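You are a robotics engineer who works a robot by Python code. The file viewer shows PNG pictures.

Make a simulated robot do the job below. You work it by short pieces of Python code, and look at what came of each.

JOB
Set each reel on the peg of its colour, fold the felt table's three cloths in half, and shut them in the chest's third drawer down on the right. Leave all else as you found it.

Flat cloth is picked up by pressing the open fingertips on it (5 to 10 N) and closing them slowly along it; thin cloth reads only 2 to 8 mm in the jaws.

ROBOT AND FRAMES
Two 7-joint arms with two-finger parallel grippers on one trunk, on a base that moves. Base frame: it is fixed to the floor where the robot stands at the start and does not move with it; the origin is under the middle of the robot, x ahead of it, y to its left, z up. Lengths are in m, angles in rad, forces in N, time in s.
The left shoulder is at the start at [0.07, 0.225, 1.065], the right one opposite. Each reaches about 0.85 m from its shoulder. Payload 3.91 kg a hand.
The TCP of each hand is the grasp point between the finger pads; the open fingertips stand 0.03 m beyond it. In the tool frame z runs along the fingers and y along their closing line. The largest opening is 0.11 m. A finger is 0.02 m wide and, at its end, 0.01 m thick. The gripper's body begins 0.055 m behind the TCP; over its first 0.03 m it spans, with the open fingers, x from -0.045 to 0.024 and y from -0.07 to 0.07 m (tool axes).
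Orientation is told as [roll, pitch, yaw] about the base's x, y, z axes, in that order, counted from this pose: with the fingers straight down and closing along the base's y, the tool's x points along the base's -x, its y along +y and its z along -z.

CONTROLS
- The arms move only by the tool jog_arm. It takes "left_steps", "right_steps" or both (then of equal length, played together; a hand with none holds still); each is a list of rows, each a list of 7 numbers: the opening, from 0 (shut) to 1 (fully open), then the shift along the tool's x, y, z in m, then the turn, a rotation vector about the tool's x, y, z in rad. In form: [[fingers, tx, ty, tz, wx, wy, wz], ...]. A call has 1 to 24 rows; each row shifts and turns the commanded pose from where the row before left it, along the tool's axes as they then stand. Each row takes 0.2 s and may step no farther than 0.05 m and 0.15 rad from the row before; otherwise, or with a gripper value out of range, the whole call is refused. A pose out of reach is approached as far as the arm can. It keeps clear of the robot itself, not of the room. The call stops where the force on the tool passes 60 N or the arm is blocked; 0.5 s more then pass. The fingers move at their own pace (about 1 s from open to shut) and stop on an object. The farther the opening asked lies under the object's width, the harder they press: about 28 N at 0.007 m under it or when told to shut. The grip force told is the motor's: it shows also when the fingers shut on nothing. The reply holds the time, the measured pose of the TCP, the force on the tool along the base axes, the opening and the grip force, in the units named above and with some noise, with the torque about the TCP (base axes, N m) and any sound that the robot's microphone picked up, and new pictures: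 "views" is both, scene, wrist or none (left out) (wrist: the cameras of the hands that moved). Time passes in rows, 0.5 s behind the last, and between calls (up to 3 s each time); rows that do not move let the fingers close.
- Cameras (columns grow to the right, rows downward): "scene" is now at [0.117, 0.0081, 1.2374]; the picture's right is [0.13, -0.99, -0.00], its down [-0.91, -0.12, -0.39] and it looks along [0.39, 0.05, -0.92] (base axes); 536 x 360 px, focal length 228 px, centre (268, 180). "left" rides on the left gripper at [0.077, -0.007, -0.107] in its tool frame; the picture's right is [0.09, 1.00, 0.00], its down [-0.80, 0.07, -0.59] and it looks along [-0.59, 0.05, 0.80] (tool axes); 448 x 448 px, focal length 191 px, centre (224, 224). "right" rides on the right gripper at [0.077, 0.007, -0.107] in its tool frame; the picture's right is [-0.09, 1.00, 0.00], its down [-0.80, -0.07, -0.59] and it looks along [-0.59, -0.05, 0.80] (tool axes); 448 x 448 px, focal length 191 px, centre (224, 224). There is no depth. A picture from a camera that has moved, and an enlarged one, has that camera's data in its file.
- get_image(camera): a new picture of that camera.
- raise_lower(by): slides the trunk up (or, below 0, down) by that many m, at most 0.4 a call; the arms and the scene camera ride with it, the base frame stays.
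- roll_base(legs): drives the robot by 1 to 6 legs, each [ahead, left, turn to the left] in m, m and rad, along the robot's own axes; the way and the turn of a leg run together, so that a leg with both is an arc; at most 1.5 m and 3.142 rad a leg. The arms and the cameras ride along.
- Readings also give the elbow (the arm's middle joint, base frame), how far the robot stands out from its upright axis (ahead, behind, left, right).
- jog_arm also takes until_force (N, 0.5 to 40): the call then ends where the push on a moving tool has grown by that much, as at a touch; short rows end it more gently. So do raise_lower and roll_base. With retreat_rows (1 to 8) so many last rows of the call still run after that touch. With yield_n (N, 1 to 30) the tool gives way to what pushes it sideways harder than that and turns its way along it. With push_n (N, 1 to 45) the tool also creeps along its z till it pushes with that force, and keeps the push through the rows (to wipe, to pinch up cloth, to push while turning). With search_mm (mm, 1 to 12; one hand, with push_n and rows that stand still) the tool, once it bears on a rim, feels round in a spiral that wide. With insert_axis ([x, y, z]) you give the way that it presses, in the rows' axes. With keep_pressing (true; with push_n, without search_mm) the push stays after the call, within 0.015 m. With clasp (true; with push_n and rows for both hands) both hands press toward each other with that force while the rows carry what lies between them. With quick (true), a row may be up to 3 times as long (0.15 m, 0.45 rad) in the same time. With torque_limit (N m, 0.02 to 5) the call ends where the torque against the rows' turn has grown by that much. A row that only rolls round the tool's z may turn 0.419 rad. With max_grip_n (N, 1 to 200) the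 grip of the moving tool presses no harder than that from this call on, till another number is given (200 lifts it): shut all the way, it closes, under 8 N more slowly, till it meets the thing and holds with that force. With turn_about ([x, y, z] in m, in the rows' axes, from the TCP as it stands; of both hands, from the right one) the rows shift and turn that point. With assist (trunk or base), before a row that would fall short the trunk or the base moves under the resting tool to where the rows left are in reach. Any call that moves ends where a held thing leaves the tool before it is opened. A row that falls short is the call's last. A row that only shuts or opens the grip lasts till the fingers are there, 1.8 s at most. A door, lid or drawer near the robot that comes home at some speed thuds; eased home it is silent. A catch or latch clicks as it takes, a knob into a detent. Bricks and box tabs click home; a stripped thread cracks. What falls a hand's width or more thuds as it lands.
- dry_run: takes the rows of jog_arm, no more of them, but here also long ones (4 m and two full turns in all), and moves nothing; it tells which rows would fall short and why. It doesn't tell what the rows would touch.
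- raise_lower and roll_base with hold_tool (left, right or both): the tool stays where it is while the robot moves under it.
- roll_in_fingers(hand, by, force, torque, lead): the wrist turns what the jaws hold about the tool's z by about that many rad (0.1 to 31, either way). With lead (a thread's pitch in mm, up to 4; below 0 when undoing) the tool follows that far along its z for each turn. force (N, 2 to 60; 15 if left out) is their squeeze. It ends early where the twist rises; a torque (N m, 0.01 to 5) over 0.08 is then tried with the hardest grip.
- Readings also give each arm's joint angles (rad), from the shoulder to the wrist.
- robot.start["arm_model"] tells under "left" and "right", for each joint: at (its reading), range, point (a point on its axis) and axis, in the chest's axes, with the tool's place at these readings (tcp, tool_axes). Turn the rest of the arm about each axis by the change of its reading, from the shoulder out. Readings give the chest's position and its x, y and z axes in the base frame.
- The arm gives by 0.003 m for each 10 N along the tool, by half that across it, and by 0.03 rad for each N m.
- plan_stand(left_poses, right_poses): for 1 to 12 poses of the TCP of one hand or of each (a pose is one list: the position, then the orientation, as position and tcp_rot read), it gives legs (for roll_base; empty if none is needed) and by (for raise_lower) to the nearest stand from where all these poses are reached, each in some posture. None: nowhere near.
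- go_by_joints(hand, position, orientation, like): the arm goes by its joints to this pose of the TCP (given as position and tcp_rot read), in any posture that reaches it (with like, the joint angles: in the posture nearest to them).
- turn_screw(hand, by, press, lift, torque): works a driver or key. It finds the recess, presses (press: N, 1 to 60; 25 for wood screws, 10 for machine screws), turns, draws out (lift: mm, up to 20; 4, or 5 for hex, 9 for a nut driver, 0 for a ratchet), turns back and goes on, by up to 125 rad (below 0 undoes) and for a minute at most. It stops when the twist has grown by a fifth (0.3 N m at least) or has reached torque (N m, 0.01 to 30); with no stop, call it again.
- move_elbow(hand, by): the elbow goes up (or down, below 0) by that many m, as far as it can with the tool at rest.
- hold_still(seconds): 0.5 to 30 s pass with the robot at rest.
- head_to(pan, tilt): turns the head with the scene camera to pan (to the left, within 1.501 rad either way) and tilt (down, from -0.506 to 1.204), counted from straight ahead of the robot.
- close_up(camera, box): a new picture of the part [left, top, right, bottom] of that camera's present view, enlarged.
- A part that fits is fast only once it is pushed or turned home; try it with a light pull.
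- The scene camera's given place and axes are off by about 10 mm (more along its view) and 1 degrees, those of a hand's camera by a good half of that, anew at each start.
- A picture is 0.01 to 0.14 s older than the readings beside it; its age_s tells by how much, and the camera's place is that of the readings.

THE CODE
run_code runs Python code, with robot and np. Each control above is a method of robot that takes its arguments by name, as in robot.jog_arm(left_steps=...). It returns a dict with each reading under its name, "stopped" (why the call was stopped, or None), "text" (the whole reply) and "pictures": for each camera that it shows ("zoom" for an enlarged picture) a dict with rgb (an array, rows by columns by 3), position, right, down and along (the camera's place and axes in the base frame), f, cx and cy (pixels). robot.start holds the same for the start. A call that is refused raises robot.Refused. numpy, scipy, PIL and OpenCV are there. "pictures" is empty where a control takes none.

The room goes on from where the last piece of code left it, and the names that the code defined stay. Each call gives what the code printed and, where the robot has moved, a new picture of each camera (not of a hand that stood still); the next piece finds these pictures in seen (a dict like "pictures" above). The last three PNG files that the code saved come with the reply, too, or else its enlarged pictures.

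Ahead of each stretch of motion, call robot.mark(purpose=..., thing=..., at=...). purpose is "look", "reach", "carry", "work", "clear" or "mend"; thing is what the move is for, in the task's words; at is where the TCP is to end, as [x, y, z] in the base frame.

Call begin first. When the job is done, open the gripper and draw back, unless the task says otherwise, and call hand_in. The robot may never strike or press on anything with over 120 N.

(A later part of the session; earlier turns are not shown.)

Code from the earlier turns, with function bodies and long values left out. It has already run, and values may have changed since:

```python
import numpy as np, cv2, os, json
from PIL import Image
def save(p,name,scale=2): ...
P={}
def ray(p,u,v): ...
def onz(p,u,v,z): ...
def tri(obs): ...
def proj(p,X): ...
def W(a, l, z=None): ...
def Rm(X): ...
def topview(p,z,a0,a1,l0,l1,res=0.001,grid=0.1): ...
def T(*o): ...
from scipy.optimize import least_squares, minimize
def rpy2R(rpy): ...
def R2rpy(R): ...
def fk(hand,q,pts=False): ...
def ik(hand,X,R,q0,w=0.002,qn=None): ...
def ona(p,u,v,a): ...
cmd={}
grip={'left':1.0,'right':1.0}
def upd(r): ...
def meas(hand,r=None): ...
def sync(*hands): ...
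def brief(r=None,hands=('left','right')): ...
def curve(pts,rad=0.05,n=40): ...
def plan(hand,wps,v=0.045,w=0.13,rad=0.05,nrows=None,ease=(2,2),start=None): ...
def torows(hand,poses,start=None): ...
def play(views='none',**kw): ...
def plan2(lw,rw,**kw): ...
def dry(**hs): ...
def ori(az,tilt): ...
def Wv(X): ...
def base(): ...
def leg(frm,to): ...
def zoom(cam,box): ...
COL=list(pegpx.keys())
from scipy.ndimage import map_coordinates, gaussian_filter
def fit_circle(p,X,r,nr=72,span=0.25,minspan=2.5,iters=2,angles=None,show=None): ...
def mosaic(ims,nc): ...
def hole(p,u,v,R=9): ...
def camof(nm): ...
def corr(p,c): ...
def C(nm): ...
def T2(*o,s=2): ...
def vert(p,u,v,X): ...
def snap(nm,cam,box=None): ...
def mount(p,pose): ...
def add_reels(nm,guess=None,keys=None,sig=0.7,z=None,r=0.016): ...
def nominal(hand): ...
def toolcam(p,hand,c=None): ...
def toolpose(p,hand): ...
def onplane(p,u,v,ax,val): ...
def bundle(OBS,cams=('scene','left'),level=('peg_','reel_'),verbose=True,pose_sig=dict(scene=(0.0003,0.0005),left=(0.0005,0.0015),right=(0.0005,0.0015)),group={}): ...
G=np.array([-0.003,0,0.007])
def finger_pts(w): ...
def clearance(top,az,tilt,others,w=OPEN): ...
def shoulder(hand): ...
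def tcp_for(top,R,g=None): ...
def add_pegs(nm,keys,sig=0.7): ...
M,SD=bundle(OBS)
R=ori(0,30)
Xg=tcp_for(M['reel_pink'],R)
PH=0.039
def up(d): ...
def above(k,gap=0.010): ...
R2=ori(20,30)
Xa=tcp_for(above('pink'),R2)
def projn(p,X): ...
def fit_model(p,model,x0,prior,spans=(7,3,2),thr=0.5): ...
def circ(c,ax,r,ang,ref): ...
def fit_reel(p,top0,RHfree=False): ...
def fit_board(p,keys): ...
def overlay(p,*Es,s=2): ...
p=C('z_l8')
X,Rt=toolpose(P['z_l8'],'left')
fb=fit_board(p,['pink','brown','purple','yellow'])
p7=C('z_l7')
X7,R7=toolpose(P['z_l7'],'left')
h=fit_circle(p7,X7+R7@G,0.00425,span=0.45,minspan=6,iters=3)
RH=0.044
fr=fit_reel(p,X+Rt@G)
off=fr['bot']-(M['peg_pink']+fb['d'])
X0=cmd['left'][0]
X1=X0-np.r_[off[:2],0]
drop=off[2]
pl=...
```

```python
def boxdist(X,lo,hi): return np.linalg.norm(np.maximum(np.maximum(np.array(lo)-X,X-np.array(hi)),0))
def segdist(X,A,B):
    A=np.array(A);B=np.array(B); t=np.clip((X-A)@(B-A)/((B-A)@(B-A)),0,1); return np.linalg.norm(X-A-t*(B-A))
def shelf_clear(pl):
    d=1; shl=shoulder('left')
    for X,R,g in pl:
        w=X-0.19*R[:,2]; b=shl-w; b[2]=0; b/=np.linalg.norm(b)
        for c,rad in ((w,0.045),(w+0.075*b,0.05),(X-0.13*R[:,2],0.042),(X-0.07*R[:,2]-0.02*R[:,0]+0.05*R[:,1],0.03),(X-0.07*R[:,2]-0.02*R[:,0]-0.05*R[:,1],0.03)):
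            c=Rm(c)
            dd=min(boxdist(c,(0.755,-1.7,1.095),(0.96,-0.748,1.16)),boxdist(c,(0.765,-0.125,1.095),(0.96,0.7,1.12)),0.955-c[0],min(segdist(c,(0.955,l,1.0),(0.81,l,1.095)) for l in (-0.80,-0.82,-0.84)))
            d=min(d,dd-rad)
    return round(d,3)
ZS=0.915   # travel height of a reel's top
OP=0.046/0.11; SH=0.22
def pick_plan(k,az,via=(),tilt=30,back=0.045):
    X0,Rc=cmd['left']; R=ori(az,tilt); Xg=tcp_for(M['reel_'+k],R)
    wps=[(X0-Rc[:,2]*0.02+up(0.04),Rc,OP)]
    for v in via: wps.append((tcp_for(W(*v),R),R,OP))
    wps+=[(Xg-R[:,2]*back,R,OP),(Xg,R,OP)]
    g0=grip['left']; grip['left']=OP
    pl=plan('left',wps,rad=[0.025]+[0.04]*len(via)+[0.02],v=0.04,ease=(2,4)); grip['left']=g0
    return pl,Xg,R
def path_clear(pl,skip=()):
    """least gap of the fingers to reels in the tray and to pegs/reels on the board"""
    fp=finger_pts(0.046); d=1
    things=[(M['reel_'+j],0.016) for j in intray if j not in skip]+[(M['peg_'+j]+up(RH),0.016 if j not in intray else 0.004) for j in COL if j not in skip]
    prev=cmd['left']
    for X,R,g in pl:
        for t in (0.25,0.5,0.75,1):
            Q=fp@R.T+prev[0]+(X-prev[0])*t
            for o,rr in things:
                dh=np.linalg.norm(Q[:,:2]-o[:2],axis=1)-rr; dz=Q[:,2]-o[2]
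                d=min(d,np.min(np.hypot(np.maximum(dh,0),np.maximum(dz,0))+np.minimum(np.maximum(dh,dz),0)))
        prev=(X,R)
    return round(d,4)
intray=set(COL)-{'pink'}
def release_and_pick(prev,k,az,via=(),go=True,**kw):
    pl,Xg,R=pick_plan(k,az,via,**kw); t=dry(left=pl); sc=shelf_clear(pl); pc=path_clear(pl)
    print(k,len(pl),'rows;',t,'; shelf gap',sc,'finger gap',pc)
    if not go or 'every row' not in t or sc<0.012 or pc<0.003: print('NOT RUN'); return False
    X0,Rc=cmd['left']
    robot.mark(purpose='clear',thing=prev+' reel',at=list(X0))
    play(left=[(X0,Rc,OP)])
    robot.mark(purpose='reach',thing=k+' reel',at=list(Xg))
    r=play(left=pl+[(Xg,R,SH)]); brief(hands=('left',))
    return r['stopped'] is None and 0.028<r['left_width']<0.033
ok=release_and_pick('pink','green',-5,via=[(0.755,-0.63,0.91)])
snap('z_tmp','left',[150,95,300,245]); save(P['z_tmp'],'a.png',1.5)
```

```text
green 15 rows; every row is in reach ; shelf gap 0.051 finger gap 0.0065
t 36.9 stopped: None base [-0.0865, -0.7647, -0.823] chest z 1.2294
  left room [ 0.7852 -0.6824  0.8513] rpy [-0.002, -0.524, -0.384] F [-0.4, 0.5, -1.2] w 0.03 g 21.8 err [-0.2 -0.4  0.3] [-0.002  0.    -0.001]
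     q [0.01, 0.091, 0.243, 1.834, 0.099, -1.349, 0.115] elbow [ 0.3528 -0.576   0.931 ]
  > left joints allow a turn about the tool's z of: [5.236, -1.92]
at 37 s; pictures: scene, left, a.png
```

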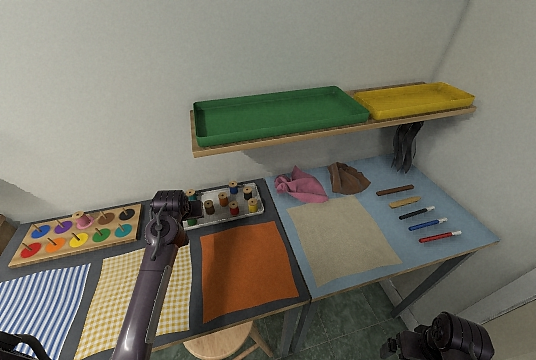

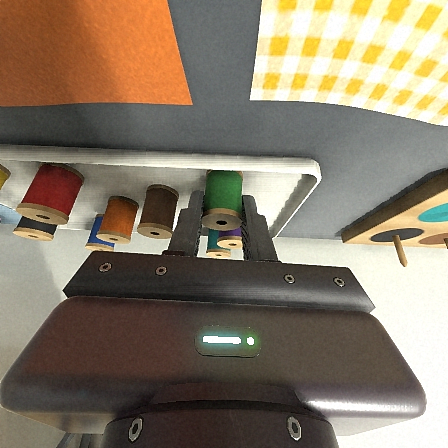

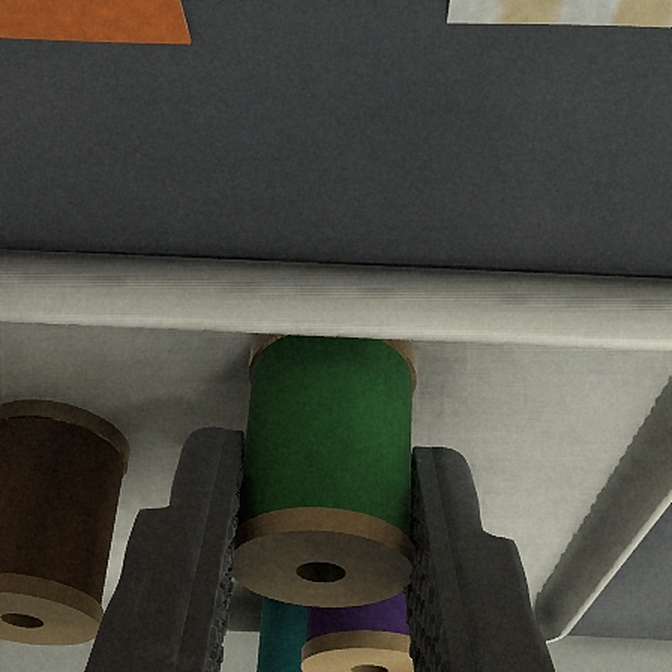

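```python
G2=np.array([-0.0038,0.0004,0.0072])
def held_clear(pl,k):
    d=1; prev=cmd['left']; worst=None
    things=[(M['reel_'+j],0.016,j) for j in intray if j!=k]+[(M['peg_'+j]+up(RH if j not in intray else PH),0.016 if j not in intray else 0.004,'peg '+j) for j in COL]
    for X,R,g in pl:
        for t in (0.25,0.5,0.75,1):
            b=prev[0]+(X-prev[0])*t+R@G2-up(RH)
            for o,rr,j in things:
                dh=np.linalg.norm(b[:2]-o[:2])-rr-0.016; dz=b[2]-o[2]
                dd=np.hypot(max(dh,0),max(dz,0))+min(max(dh,dz),0)
                if dd<d: d,worst=dd,j
            q=Rm(b); inside=(q[0]>0.7865 and -0.9<q[1]<-0.629)
            if not inside and b[2]<0.818 and d>0: d,worst=-1,'rim'
        prev=(X,R)
    return round(d,4),worst
def carry(k,az,via=(),go=True,lift=0.07,rads=None,tilt=30):
    X0,Rc=cmd['left']; R=ori(az,tilt); Xa=tcp_for(above(k,0.009),R,G2)
    wps=[(X0+up(lift),Rc,None)]+[(tcp_for(W(*v),Rc),Rc,None) for v in via]+[(Xa+up(0.016),R,None),(Xa,R,None)]
    pl=plan('left',wps,rad=rads or [0.035]+[0.03]*len(via)+[0.016],v=0.04,ease=(3,3))
    t=dry(left=pl); sc=shelf_clear(pl); hc=held_clear(pl,k); pc=path_clear(pl,skip=(k,))
    print(k,len(pl),'rows;',t,'; shelf gap',sc,'held gap',hc,'finger gap',pc)
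    if not go or 'every row' not in t or sc<0.012 or hc[0]<0.005 or pc<0.003: print('NOT RUN'); return False
    robot.mark(purpose='carry',thing=k+' reel',at=list(tcp_for(M['peg_'+k]+up(RH),R)))
    r=play(left=pl); brief(hands=('left',))
    return r['stopped'] is None
def insert(k):
    snap('z_pre','left',[150,95,300,245]); p=C('z_pre'); X,Rt=toolpose(P['z_pre'],'left')
    fr=fit_reel(p,X+Rt@G2); fb=fit_board(p,[k])
    off=fr['bot']-(M['peg_'+k]+fb['d'])
    print('reel fit',round(fr['res'],2),round(fr['fr'],2),'ax',fr['ax'],'top in tool',Rt.T@(fr['top']-X),'| disc fit',round(fb['res'],2),round(fb['fr'],2),fb['d'],'| off mm',Rm(off)*1000)
    im0=overlay(p,fr['E'],fb['E'],s=1)
    if fr['fr']<0.7 or fb['fr']<0.7 or np.linalg.norm(off[:2])>0.003 or np.linalg.norm(fr['ax'][:2])>0.04 or np.linalg.norm(fb['d'])>0.003:
        save(overlay(p,fr['E'],fb['E']),'a.png',1); print('NOT INSERTED'); return False
    X0,R=cmd['left']; X1=X0-np.r_[off[:2],0]; drop=off[2]
    pl=[(X1-up(0.003),R,SH)]+[(X1-up(z),R,SH) for z in np.linspace(0.003,drop-0.0005,10)[1:]]
    r=play(left=pl,until_force=6); brief(hands=('left',))
    snap('z_post','left',[150,95,300,245]); p=C('z_post'); X,Rt=toolpose(P['z_post'],'left'); fr=fit_reel(p,X+Rt@G2)
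    off=fr['bot']-(M['peg_'+k]+fb['d']); print('seated off mm',Rm(off)*1000,round(fr['fr'],2))
    save(mosaic([im0,P['z_post']['rgb']],2),k+'.png',1)
    ok=abs(off[2])<0.0025 and np.linalg.norm(off[:2])<0.002
    if ok: intray.discard(k)
    return ok
ok=carry('green',15) and insert('green'); print(ok)
```

```text
green 12 rows; every row is in reach ; shelf gap 0.059 held gap (np.float64(0.009), 'peg green') finger gap 0.0178
t 40.1 stopped: None base [-0.0865, -0.7647, -0.823] chest z 1.2293
  left room [ 0.8074 -0.4066  0.9108] rpy [0.0, -0.517, -0.038] F [-0.1, -0.6, -1.6] w 0.03 g 22.1 err [ 0.9  0.4 -0.4] [ 0.     0.007 -0.003]
     q [0.222, 0.148, 0.937, 1.756, 0.024, -1.492, -0.206] elbow [ 0.4132 -0.5785  0.945 ]
  > left joints allow a turn about the tool's z of: [5.061, -6.283]
reel fit 0.17 0.92 ax [ 0.0011 -0.0036  1.    ] top in tool [-0.0035  0.0004  0.0074] | disc fit 0.01 0.98 [-0.0002  0.0001  0.0003] | off mm [ 0.1329 -0.1766 46.7378]
t 42.5 stopped: None base [-0.0865, -0.7647, -0.823] chest z 1.2293
  left room [ 0.8069 -0.407   0.8643] rpy [0.0, -0.518, -0.038] F [0.8, 0.0, -2.2] w 0.03 g 22.3 err [ 0.5 -0.  -0.6] [ 0.     0.006 -0.003]
     q [0.197, 0.103, 0.956, 1.682, 0.017, -1.368, -0.215] elbow [ 0.401  -0.5864  0.941 ]
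  > left joints allow a turn about the tool's z of: [5.061, -6.109]
seated off mm [-0.2918 -0.4607  0.4166] 0.97
True
at 43 s; pictures: scene, left, green.png
```

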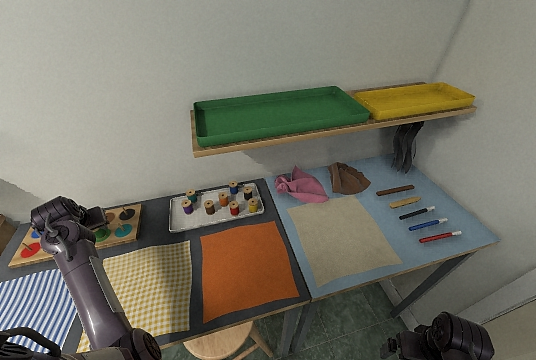

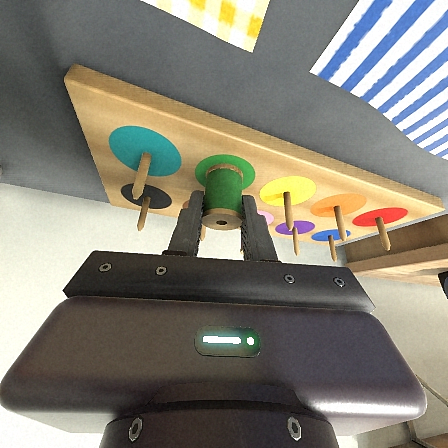

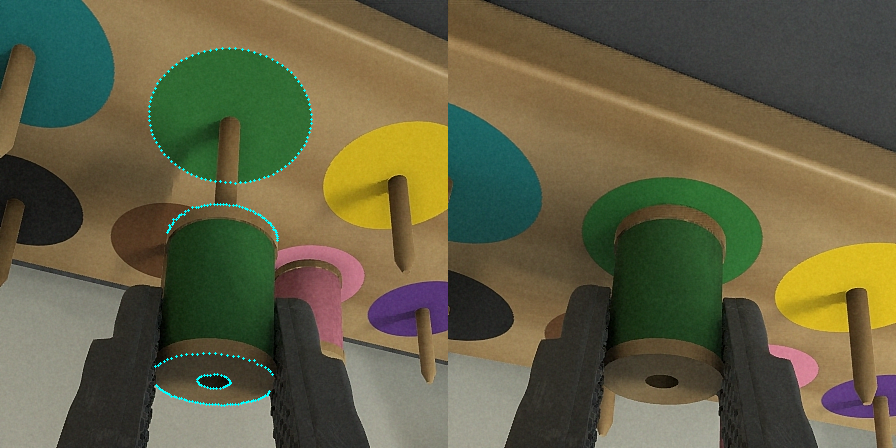

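```python
ok=release_and_pick('green','purple',-12,via=[(0.79,-0.60,0.912)]) and carry('purple',25) and insert('purple'); print(ok)
```

```text
purple 13 rows; every row is in reach ; shelf gap 0.072 finger gap 0.0068
t 47.6 stopped: None base [-0.0865, -0.7647, -0.823] chest z 1.2293
  left room [ 0.8404 -0.6717  0.8502] rpy [0.0, -0.522, -0.504] F [0.7, 0.0, -0.8] w 0.0302 g 25.5 err [-0.5 -0.2 -0.8] [0.001 0.001 0.002]
     q [0.208, 0.033, 0.417, 1.637, -0.002, -1.319, -0.108] elbow [ 0.3945 -0.6166  0.94  ]
  > left joints allow a turn about the tool's z of: [4.887, -1.745]
purple 15 rows; every row is in reach ; shelf gap 0.044 held gap (np.float64(0.009), 'peg purple') finger gap 0.021
t 51.4 stopped: None base [-0.0865, -0.7647, -0.823] chest z 1.2293
  left room [ 0.8769 -0.2804  0.9098] rpy [0.0, -0.517, 0.138] F [-0.2, 0.1, -0.2] w 0.0302 g 24.9 err [ 0.7  0.4 -1.3] [-0.001  0.007 -0.002]
     q [0.394, 0.506, 0.983, 1.216, 0.045, -1.33, -0.168] elbow [ 0.4909 -0.5077  0.999 ]
  > left joints allow a turn about the tool's z of: [5.061, -6.109]
reel fit 0.22 0.97 ax [ 0.0111 -0.0011  0.9999] top in tool [-0.0047  0.0004  0.0069] | disc fit 0.01 0.97 [-0.0004  0.0003  0.0006] | off mm [ 0.5552 -0.066  46.5985]
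t 53.8 stopped: None base [-0.0865, -0.7647, -0.823] chest z 1.2293
  left room [ 0.8759 -0.2806  0.8644] rpy [0.0, -0.518, 0.138] F [2.9, 0.2, 0.9] w 0.0302 g 24.7 err [ 0.2  0.3 -0.6] [-0.001  0.006 -0.002]
     q [0.375, 0.48, 1.005, 1.14, 0.037, -1.218, -0.171] elbow [ 0.4848 -0.5116  0.993 ]
  > left joints allow a turn about the tool's z of: [4.887, -5.934]
seated off mm [-0.5123 -0.3199  1.4459] 0.99
True
at 54 s; pictures: scene, left, purple.png
```

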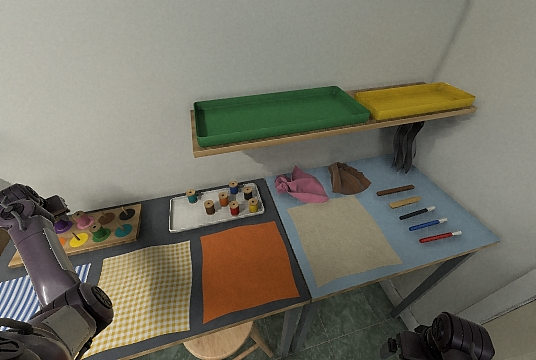

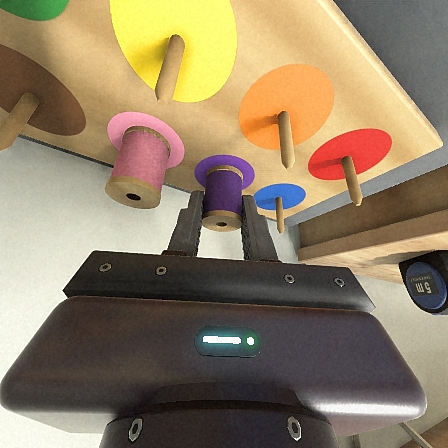

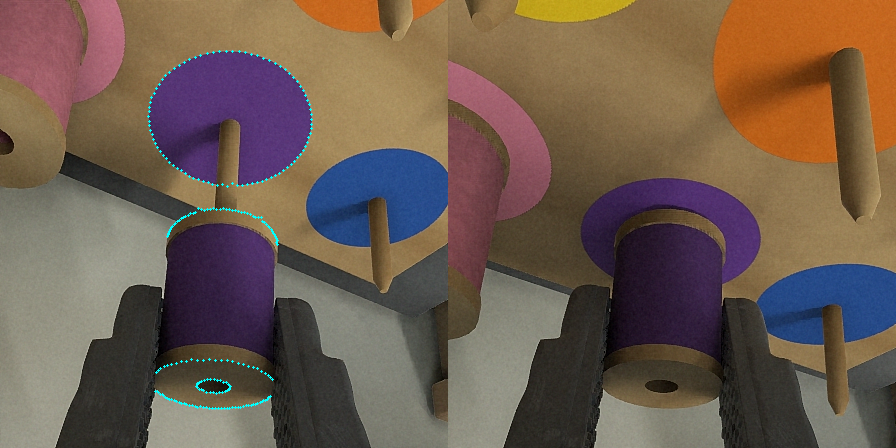

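```python
ok=release_and_pick('purple','teal',-12,via=[(0.84,-0.60,0.912)]) and carry('teal',10,via=[(0.865,-0.62,0.915)],lift=0.045) and insert('teal'); print(ok)
```

```text
teal 16 rows; every row is in reach ; shelf gap 0.043 finger gap 0.0068
t 59.3 stopped: None base [-0.0865, -0.7647, -0.823] chest z 1.2293
  left room [ 0.8886 -0.6887  0.8508] rpy [0.0, -0.518, -0.506] F [0.4, -0.1, -0.2] w 0.0295 g 22.3 err [-0.6 -1.1 -0.2] [0.003 0.005 0.   ]
     q [0.36, 0.101, 0.375, 1.424, 0.003, -1.274, -0.084] elbow [ 0.4419 -0.6209  0.957 ]
  > left joints allow a turn about the tool's z of: [4.887, -2.967]
teal 11 rows; every row is in reach ; shelf gap 0.043 held gap (np.float64(0.009), 'peg teal') finger gap 0.0271
t 61.8 stopped: None base [-0.0865, -0.7647, -0.823] chest z 1.2293
  left room [ 0.8059 -0.4704  0.911 ] rpy [-0.003, -0.515, -0.119] F [1.7, 0.4, -1.0] w 0.0295 g 22.3 err [ 0.   0.2 -0.2] [-0.002  0.009  0.002]
     q [0.176, 0.091, 0.81, 1.836, 0.009, -1.51, -0.134] elbow [ 0.3946 -0.5894  0.939 ]
  > left joints allow a turn about the tool's z of: [4.189, -6.109]
reel fit 0.13 0.94 ax [0.0081 0.0008 1.    ] top in tool [-0.004   0.0005  0.0072] | disc fit 0.02 0.99 [-0.0001  0.0003  0.0004] | off mm [-0.6675 -0.6971 47.5254]
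t 64.1 stopped: None base [-0.0865, -0.7647, -0.823] chest z 1.2293
  left room [ 0.8069 -0.4708  0.8645] rpy [-0.004, -0.515, -0.12] F [0.1, 1.0, -1.6] w 0.0295 g 21.8 err [ 0.1 -0.9  0.3] [-0.002  0.009  0.   ]
     q [0.148, 0.052, 0.824, 1.756, 0.003, -1.382, -0.143] elbow [ 0.3815 -0.5944  0.936 ]
  > left joints allow a turn about the tool's z of: [5.061, -5.934]
seated off mm [ 0.3638 -1.0614  0.8778] 0.96
True
at 64 s; pictures: scene, left, teal.png
```

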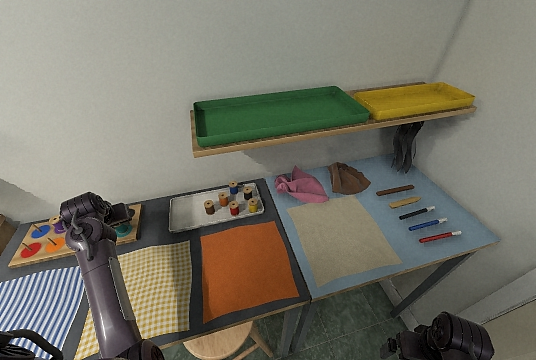

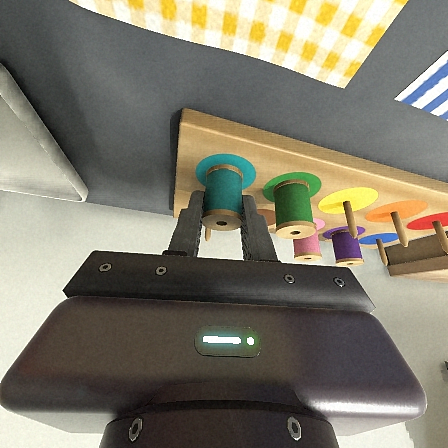

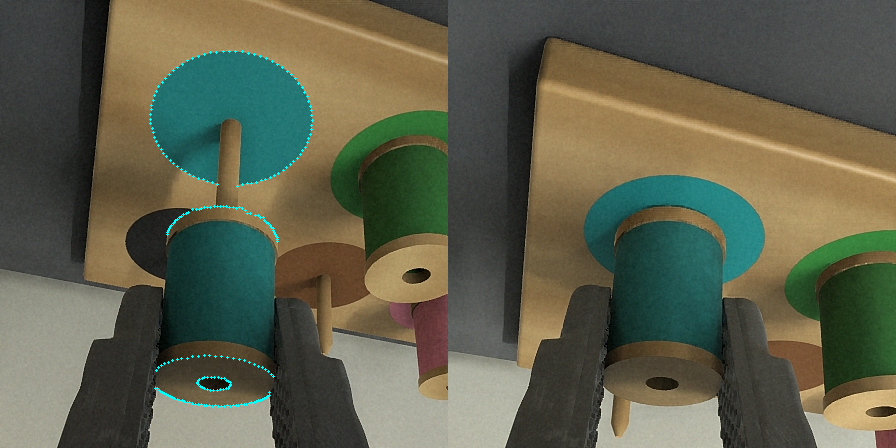

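```python
ok=release_and_pick('teal','brown',-28,via=[(0.78,-0.66,0.905)]) and carry('brown',15,via=[(0.80,-0.66,0.915)],lift=0.035) and insert('brown'); print(ok)
```

```text
brown 13 rows; every row is in reach ; shelf gap 0.042 finger gap 0.0068
t 70.0 stopped: None base [-0.0865, -0.7647, -0.823] chest z 1.2292
  left room [ 0.8178 -0.7444  0.8528] rpy [-0.002, -0.522, -0.784] F [0.4, 0.4, 0.2] w 0.0305 g 27.7 err [-0.4 -1.3  1.7] [-0.     0.002  0.   ]
     q [0.265, -0.15, 0.396, 1.653, 0.223, -1.344, -0.606] elbow [ 0.3811 -0.6719  0.947 ]
  > left joints allow a turn about the tool's z of: [4.712, -0.175]
brown 14 rows; every row is in reach ; shelf gap 0.032 held gap (np.float64(0.009), 'peg brown') finger gap 0.0124
t 73.4 stopped: None base [-0.0865, -0.7647, -0.823] chest z 1.2292
  left room [ 0.8747 -0.4082  0.9114] rpy [0.003, -0.518, -0.035] F [0.3, -1.3, -1.1] w 0.0305 g 28.1 err [-0.1 -0.4  0.3] [0.003 0.006 0.001]
     q [0.38, 0.281, 0.792, 1.478, 0.358, -1.408, -0.429] elbow [ 0.4685 -0.5678  0.971 ]
  > left joints allow a turn about the tool's z of: [5.061, -6.109]
reel fit 1.01 0.42 ax [ 0.0367 -0.0684  0.997 ] top in tool [-0.0061 -0.0025  0.0106] | disc fit 0.01 0.95 [-0.0003  0.0004  0.0009] | off mm [ 1.665  -0.7092 45.8919]
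NOT INSERTED
False
at 73 s; pictures: scene, left, a.png
```

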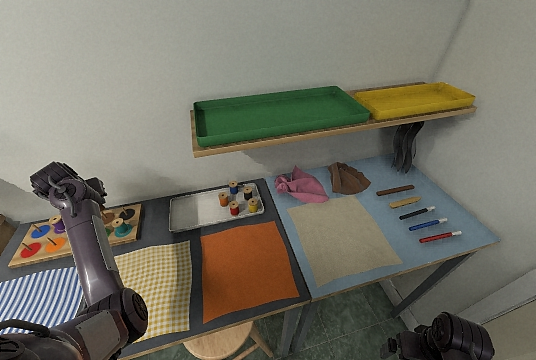

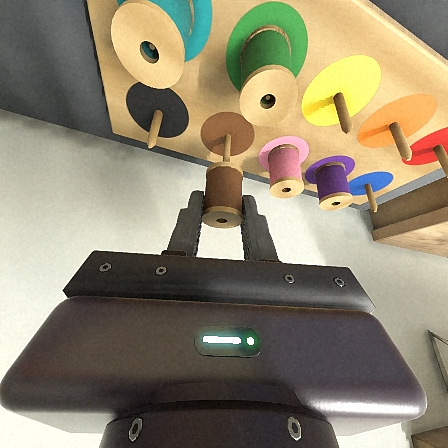

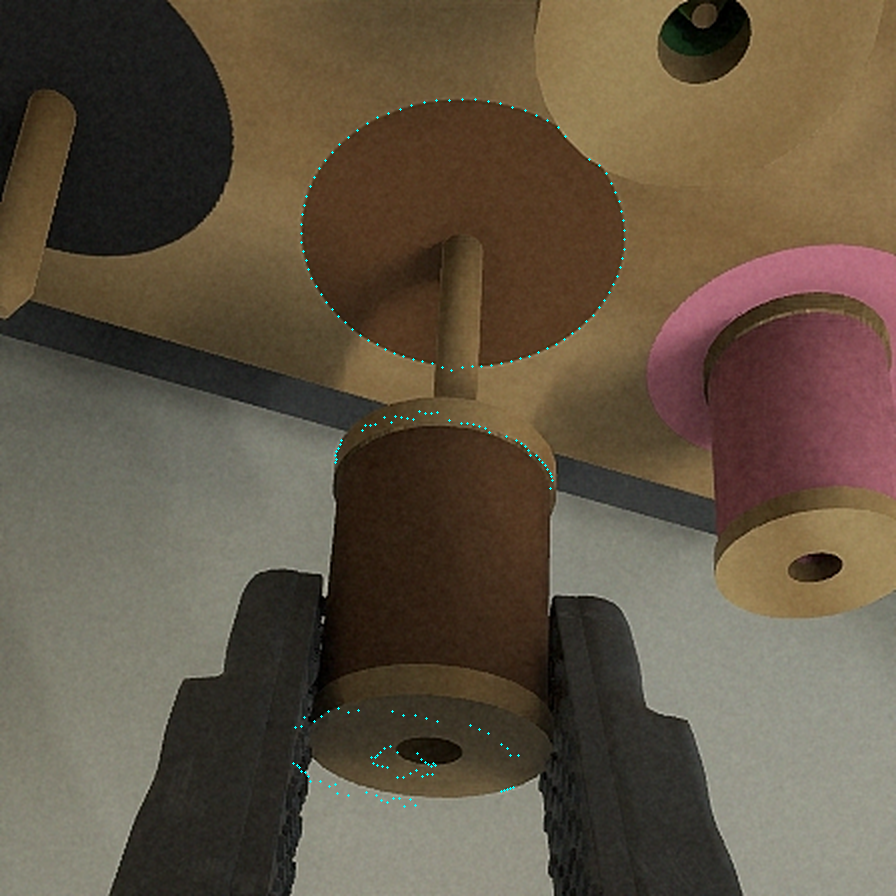

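```python
_fit_reel=fit_reel
def fit_reel(p,top0,RHfree=False):
    u,v=proj(p,top0); u,v=hole(p,u,v,R=30)
    o,d=ray(p,u,v); best=None
    t0=((top0-o)[:2]@d[:2])/(d[:2]@d[:2])
    for dt in (0,-0.002,0.002):
        f=_fit_reel(p,o+d*(t0+dt),RHfree)
        if best is None or f['fr']>best['fr']: best=f
    return best
ok=insert('brown'); print(ok)
```

```text
reel fit 0.21 0.96 ax [ 0.005  -0.0047  1.    ] top in tool [-0.0024  0.0005  0.0086] | disc fit 0.03 0.95 [-0.0002  0.0004  0.0009] | off mm [-1.0154 -1.144  45.6149]
t 75.8 stopped: None base [-0.0865, -0.7647, -0.823] chest z 1.2292
  left room [ 0.8768 -0.4073  0.8656] rpy [0.003, -0.518, -0.035] F [0.7, -0.5, 0.9] w 0.0305 g 27.7 err [ 0.9 -1.  -0.4] [0.003 0.006 0.001]
     q [0.386, 0.236, 0.85, 1.395, 0.316, -1.286, -0.442] elbow [ 0.4638 -0.5797  0.967 ]
  > left joints allow a turn about the tool's z of: [4.887, -5.934]
seated off mm [ 1.0569 -0.3695 -0.3991] 0.92
True
at 76 s; pictures: scene, left, brown.png
```

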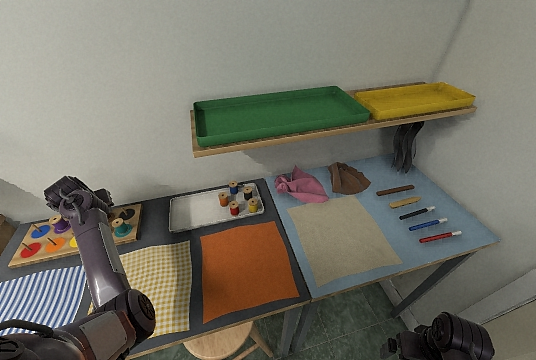

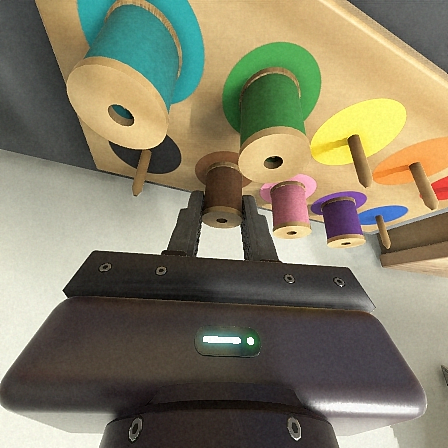

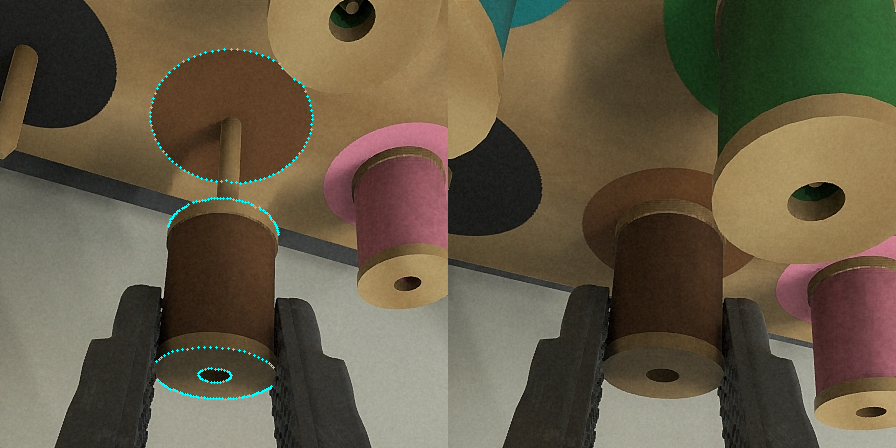

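```python
for k,az,via in (('red',-12,[(0.74,-0.70,0.90)]),('yellow',-20,[(0.72,-0.76,0.90)]),('orange',-25,[(0.78,-0.68,0.895)]),('black',-20,[(0.76,-0.72,0.89)]),('blue',-25,[(0.80,-0.68,0.89)])):
    release_and_pick('brown',k,az,via=via,go=False)
```

```text
red 17 rows; every row is in reach ; shelf gap 0.046 finger gap 0.0066
NOT RUN
yellow 19 rows; every row is in reach ; shelf gap 0.048 finger gap 0.0066
NOT RUN
orange 16 rows; every row is in reach ; shelf gap 0.003 finger gap 0.0058
NOT RUN
black 18 rows; every row is in reach ; shelf gap 0.003 finger gap 0.0066
NOT RUN
blue 17 rows; every row is in reach ; shelf gap -0.005 finger gap 0.0066
NOT RUN
at 76 s; pictures: scene
```

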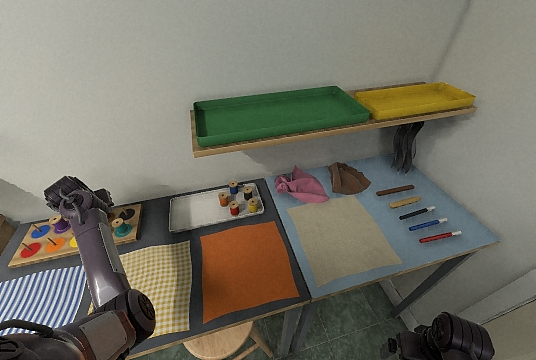

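```python
ok=release_and_pick('brown','red',-12,via=[(0.74,-0.72,0.90)]) and carry('red',32,via=[(0.765,-0.72,0.912)],lift=0.035) and insert('red'); print(ok)
```

```text
red 17 rows; every row is in reach ; shelf gap 0.046 finger gap 0.0066
t 81.3 stopped: None base [-0.0865, -0.7647, -0.823] chest z 1.2293
  left room [ 0.7897 -0.8281  0.8522] rpy [0.0, -0.52, -0.504] F [-0.7, -1.4, 0.7] w 0.0298 g 22.1 err [-0.2 -1.4  1.2] [0.002 0.003 0.002]
     q [0.241, 0.082, -0.155, 1.604, 0.513, -1.333, -0.049] elbow [ 0.4058 -0.6194  0.944 ]
  > left joints allow a turn about the tool's z of: [5.934, -1.047]
red 20 rows; every row is in reach ; shelf gap 0.031 held gap (np.float64(0.009), 'peg red') finger gap 0.012
t 85.8 stopped: None base [-0.0865, -0.7647, -0.823] chest z 1.2293
  left room [ 0.8103 -0.2174  0.9111] rpy [0.0, -0.517, 0.258] F [1.6, -0.5, 0.0] w 0.0298 g 22.4 err [ 0.9 -0.6 -0. ] [-0.002  0.006 -0.004]
     q [0.361, 0.475, 1.143, 1.316, 0.346, -1.36, -0.503] elbow [ 0.4798 -0.509   0.991 ]
  > left joints allow a turn about the tool's z of: [4.887, -6.283]
reel fit 0.85 0.43 ax [-0.0532 -0.0073  0.9986] top in tool [-0.001   0.0052  0.0084] | disc fit 0.01 0.97 [-0.0002  0.0003  0.0004] | off mm [-1.1655  2.7785 45.2326]
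NOT INSERTED
False
at 86 s; pictures: scene, left, a.png
```

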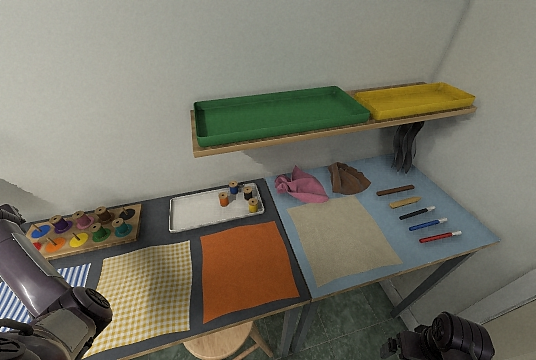

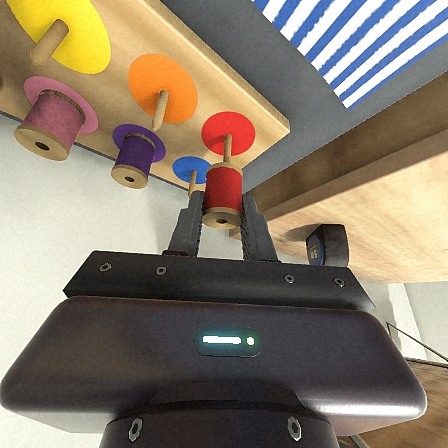

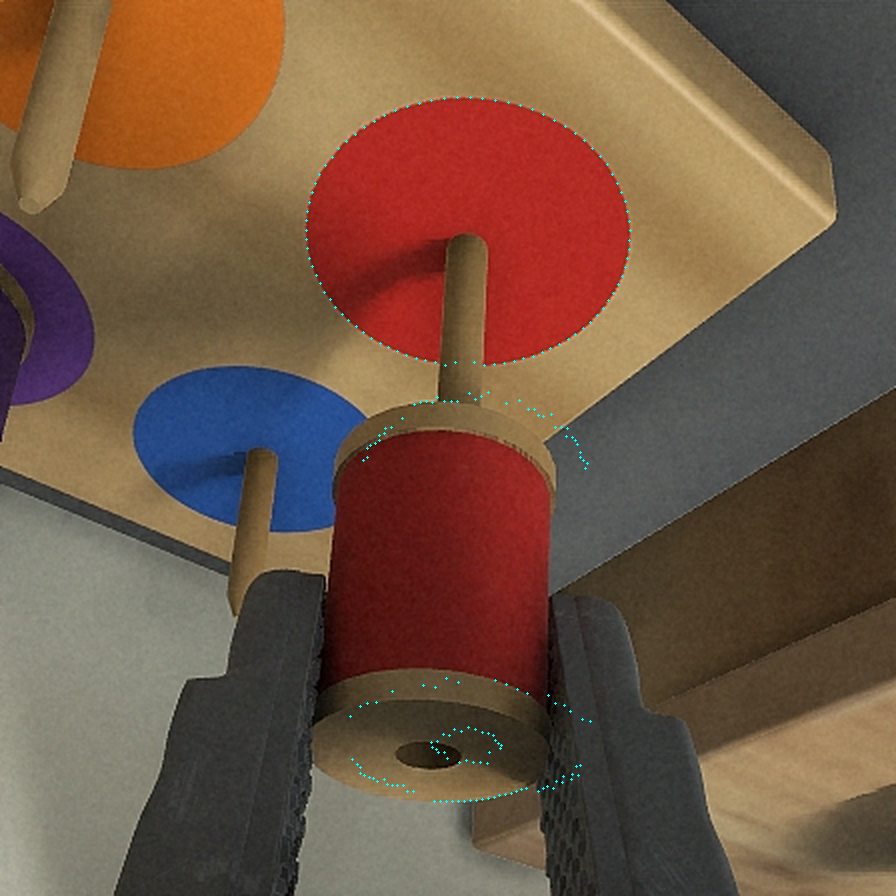

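```python
def fit_reel(p,top0,RHfree=False):
    best=None
    for dz in (0,-0.001,0.001,-0.002,0.002,-0.003,0.003):
        f=_fit_reel(p,top0+up(dz),RHfree)
        if best is None or f['fr']>best['fr']: best=f
        if best['fr']>0.92: break
    return best
ok=insert('red'); print(ok)
```

```text
reel fit 0.05 0.97 ax [ 0.006  -0.0006  1.    ] top in tool [-0.0029  0.0004  0.0082] | disc fit 0.01 0.97 [-0.0002  0.0003  0.0004] | off mm [ 0.3266 -1.5477 46.2085]
t 88.2 stopped: None base [-0.0865, -0.7647, -0.823] chest z 1.2293
  left room [ 0.8101 -0.2151  0.8655] rpy [0.0, -0.517, 0.258] F [0.7, -0.8, -0.3] w 0.0298 g 21.5 err [1.3 0.1 0.1] [-0.002  0.006 -0.004]
     q [0.374, 0.442, 1.201, 1.23, 0.302, -1.241, -0.513] elbow [ 0.4783 -0.5178  0.987 ]
  > left joints allow a turn about the tool's z of: [4.887, -6.283]
seated off mm [-0.0466  0.6553  0.5053] 0.97
True
at 88 s; pictures: scene, left, red.png
```

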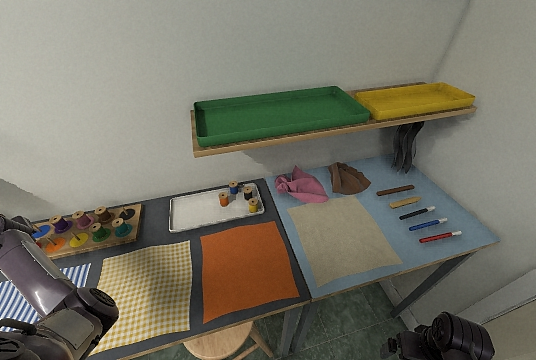

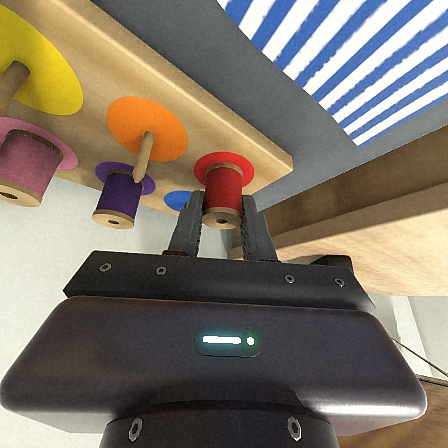

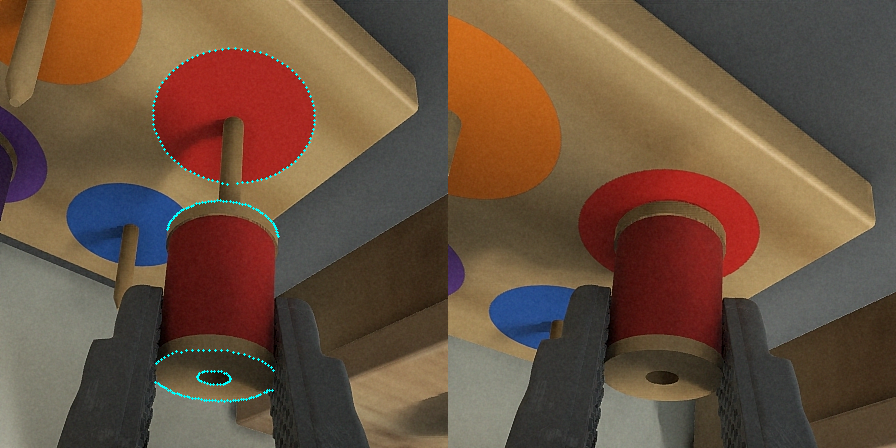

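```python
ok=release_and_pick('red','yellow',-20,via=[(0.73,-0.78,0.90)]) and carry('yellow',22,via=[(0.76,-0.76,0.912)],lift=0.035) and insert('yellow'); print(ok)
```

```text
yellow 23 rows; every row is in reach ; shelf gap 0.048 finger gap 0.0059
t 95.5 stopped: None base [-0.0865, -0.7647, -0.823] chest z 1.2298
  left room [ 0.7828 -0.8899  0.8517] rpy [0.0, -0.518, -0.646] F [-0.7, -0.3, 0.3] w 0.0305 g 27.5 err [-0.1  0.8  0.6] [ 0.003  0.004 -0.   ]
     q [0.312, 0.017, -0.209, 1.51, 0.433, -1.304, -0.054] elbow [ 0.4131 -0.6465  0.95  ]
  > left joints allow a turn about the tool's z of: [5.934, -0.873]
yellow 18 rows; every row is in reach ; shelf gap 0.032 held gap (np.float64(0.009), 'peg yellow') finger gap 0.0233
t 100.1 stopped: None base [-0.0865, -0.7647, -0.823] chest z 1.2298
  left room [ 0.8086 -0.3436  0.9115] rpy [0.002, -0.524, 0.087] F [0.8, 0.3, -2.0] w 0.0305 g 27.3 err [1.2 0.1 0.3] [ 0.002 -0.     0.001]
     q [0.267, 0.239, 0.97, 1.641, 0.344, -1.456, -0.454] elbow [ 0.4358 -0.5601  0.955 ]
  > left joints allow a turn about the tool's z of: [4.887, -6.283]
reel fit 0.22 0.95 ax [0.0005 0.0011 1.    ] top in tool [-0.0036  0.0005  0.0078] | disc fit 0.01 0.98 [0.0001 0.0005 0.0002] | off mm [ 0.6747 -0.5101 47.5818]
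t 102.5 stopped: None base [-0.0865, -0.7647, -0.823] chest z 1.2298
  left room [ 0.8071 -0.3428  0.8644] rpy [0.0, -0.524, 0.087] F [-1.9, -1.3, -0.1] w 0.0305 g 27.7 err [0.5 0.6 0.3] [ 0. -0. -0.]
     q [0.281, 0.175, 1.033, 1.569, 0.302, -1.33, -0.478] elbow [ 0.4309 -0.5783  0.952 ]
  > left joints allow a turn about the tool's z of: [5.061, -6.283]
seated off mm [-0.8341  0.0591  0.4091] 0.99
True
at 103 s; pictures: scene, left, yellow.png
```

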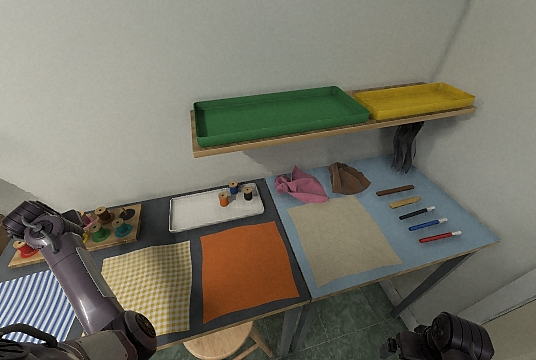

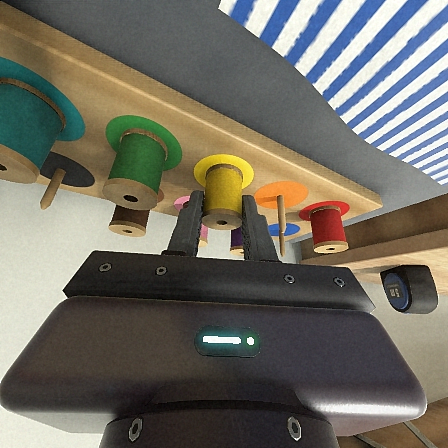

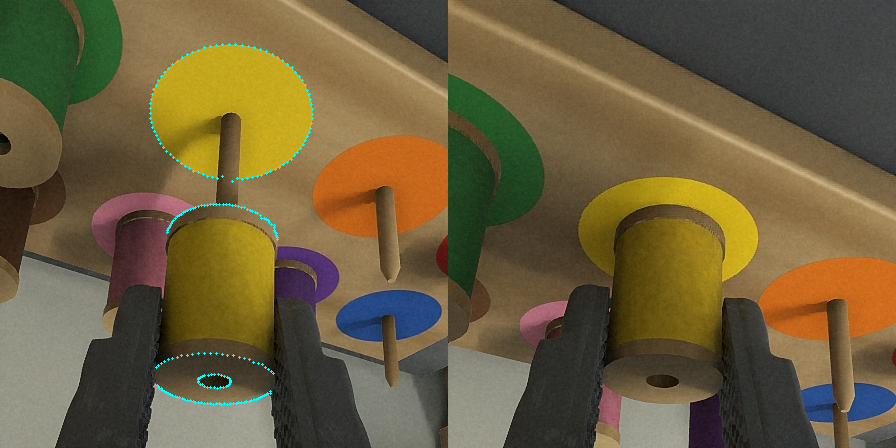

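```python
def pick_plan(k,az,via=(),tilt=30,back=0.045,low=False):
    X0,Rc=cmd['left']; R=ori(az,tilt); Xg=tcp_for(M['reel_'+k],R)
    wps=[(X0-Rc[:,2]*0.02+up(0.04),Rc,OP)]
    for v in via: wps.append((tcp_for(W(*v),R),R,OP))
    h=R[:,2].copy(); h[2]=0; h/=np.linalg.norm(h)
    wps+=[(Xg-h*0.06+up(0.012) if low else Xg-R[:,2]*back,R,OP),(Xg,R,OP)]
    g0=grip['left']; grip['left']=OP
    pl=plan('left',wps,rad=[0.025]+[0.04]*len(via)+[0.02],v=0.04,ease=(2,4)); grip['left']=g0
    return pl,Xg,R
ok=release_and_pick('yellow','orange',-25,via=[(0.78,-0.56,0.905)],low=True) 
ok=ok and carry('orange',27,via=[(0.81,-0.72,0.862),(0.795,-0.60,0.918)],lift=0.012) and insert('orange'); print(ok)
```

```text
orange 18 rows; every row is in reach ; shelf gap 0.032 finger gap 0.0067
t 109.0 stopped: None base [-0.0865, -0.7647, -0.823] chest z 1.2291
  left room [ 0.842  -0.7961  0.8523] rpy [-0.002, -0.52, -0.731] F [-0.2, -1.0, -1.2] w 0.0302 g 22.1 err [-0.2 -0.5  1.3] [0.001 0.004 0.001]
     q [0.377, -0.124, 0.253, 1.478, 0.431, -1.271, -0.606] elbow [ 0.4109 -0.6838  0.959 ]
  > left joints allow a turn about the tool's z of: [4.887, -0.349]
orange 18 rows; every row is in reach ; shelf gap 0.023 held gap (np.float64(0.009), 'peg orange') finger gap 0.0293
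t 113.8 stopped: None base [-0.0865, -0.7647, -0.823] chest z 1.2295
  left room [ 0.8088 -0.2803  0.9116] rpy [0.002, -0.517, 0.169] F [0.8, -1.0, -1.5] w 0.0302 g 21.9 err [0.5 0.2 0.4] [ 0.001  0.007 -0.005]
     q [0.346, 0.347, 1.051, 1.484, 0.494, -1.412, -0.632] elbow [ 0.4657 -0.5415  0.973 ]
  > left joints allow a turn about the tool's z of: [4.887, -6.283]
reel fit 0.06 0.98 ax [0.0075 0.0047 1.    ] top in tool [-0.0031  0.0006  0.0084] | disc fit 0.23 0.96 [0.0001 0.0003 0.0002] | off mm [-0.3629 -1.0367 46.7701]
t 116.1 stopped: None base [-0.0865, -0.7647, -0.823] chest z 1.2295
  left room [ 0.8096 -0.2792  0.8657] rpy [0.002, -0.517, 0.171] F [1.8, -0.5, -1.0] w 0.0302 g 21.7 err [1.  0.1 0.8] [ 0.001  0.007 -0.003]
     q [0.375, 0.293, 1.127, 1.407, 0.435, -1.285, -0.649] elbow [ 0.4656 -0.5583  0.97  ]
  > left joints allow a turn about the tool's z of: [5.061, -6.283]
seated off mm [0.3772 0.146  0.9713] 0.85
True
at 116 s; pictures: scene, left, orange.png
```

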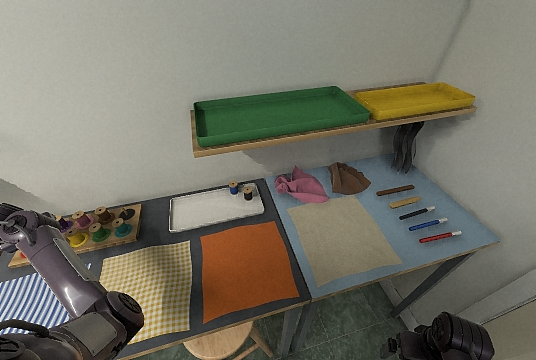

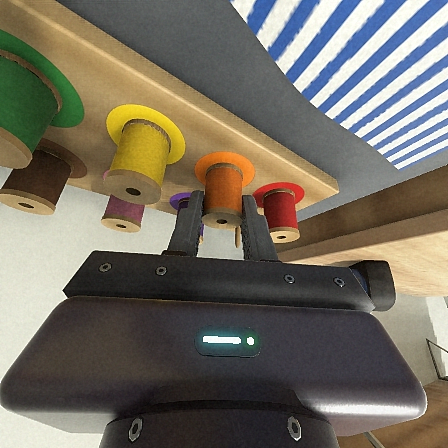

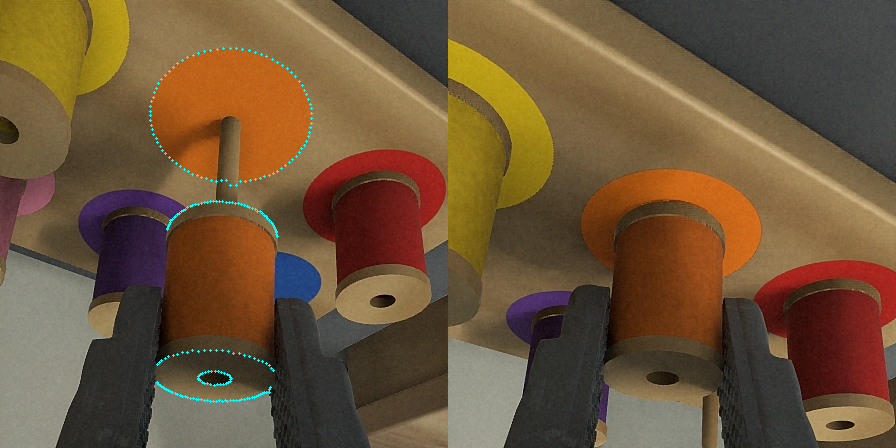

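```python
ok=release_and_pick('orange','black',-22,via=[(0.775,-0.58,0.905),(0.78,-0.76,0.872)],low=True) 
ok=ok and carry('black',10,via=[(0.812,-0.85,0.860),(0.815,-0.72,0.868),(0.85,-0.59,0.92)],lift=0.012) and insert('black'); print(ok)
```

```text
black 21 rows; every row is in reach ; shelf gap 0.032 finger gap 0.0066
t 123.2 stopped: None base [-0.0865, -0.7647, -0.823] chest z 1.2294
  left room [ 0.8462 -0.8853  0.8514] rpy [0.0, -0.518, -0.682] F [0.3, 1.8, -1.2] w 0.03 g 22.0 err [1.  0.2 0.4] [ 0.004  0.004 -0.001]
     q [0.489, -0.093, 0.016, 1.269, 0.464, -1.203, -0.333] elbow [ 0.4394 -0.6949  0.975 ]
  > left joints allow a turn about the tool's z of: [5.76, -0.524]
black 17 rows; every row is in reach ; shelf gap 0.023 held gap (np.float64(0.009), 'peg black') finger gap 0.0104
t 127.7 stopped: None base [-0.0865, -0.7647, -0.823] chest z 1.2294
  left room [ 0.8756 -0.4715  0.9111] rpy [0.002, -0.517, -0.126] F [0.3, 0.2, -1.1] w 0.03 g 21.7 err [ 1.5 -0.7 -0. ] [ 0.003  0.006 -0.003]
     q [0.361, 0.218, 0.684, 1.546, 0.387, -1.431, -0.428] elbow [ 0.4567 -0.584   0.964 ]
  > left joints allow a turn about the tool's z of: [5.061, -5.934]
reel fit 0.2 0.95 ax [0.0045 0.0008 1.    ] top in tool [-0.0029  0.0006  0.0071] | disc fit 0.03 0.91 [-0.      0.0002  0.0006] | off mm [ 0.2308 -1.3379 47.0944]
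t 130.1 stopped: None base [-0.0865, -0.7647, -0.823] chest z 1.2292
  left room [ 0.8756 -0.4697  0.8641] rpy [0.002, -0.517, -0.127] F [1.1, 0.1, -1.6] w 0.03 g 22.0 err [ 1.8 -0.4 -0.4] [ 0.003  0.006 -0.004]
     q [0.374, 0.152, 0.754, 1.466, 0.387, -1.3, -0.499] elbow [ 0.4509 -0.6025  0.961 ]
  > left joints allow a turn about the tool's z of: [4.887, -5.934]
seated off mm [0.0896 0.4045 0.0946] 0.88
True
at 130 s; pictures: scene, left, black.png
```

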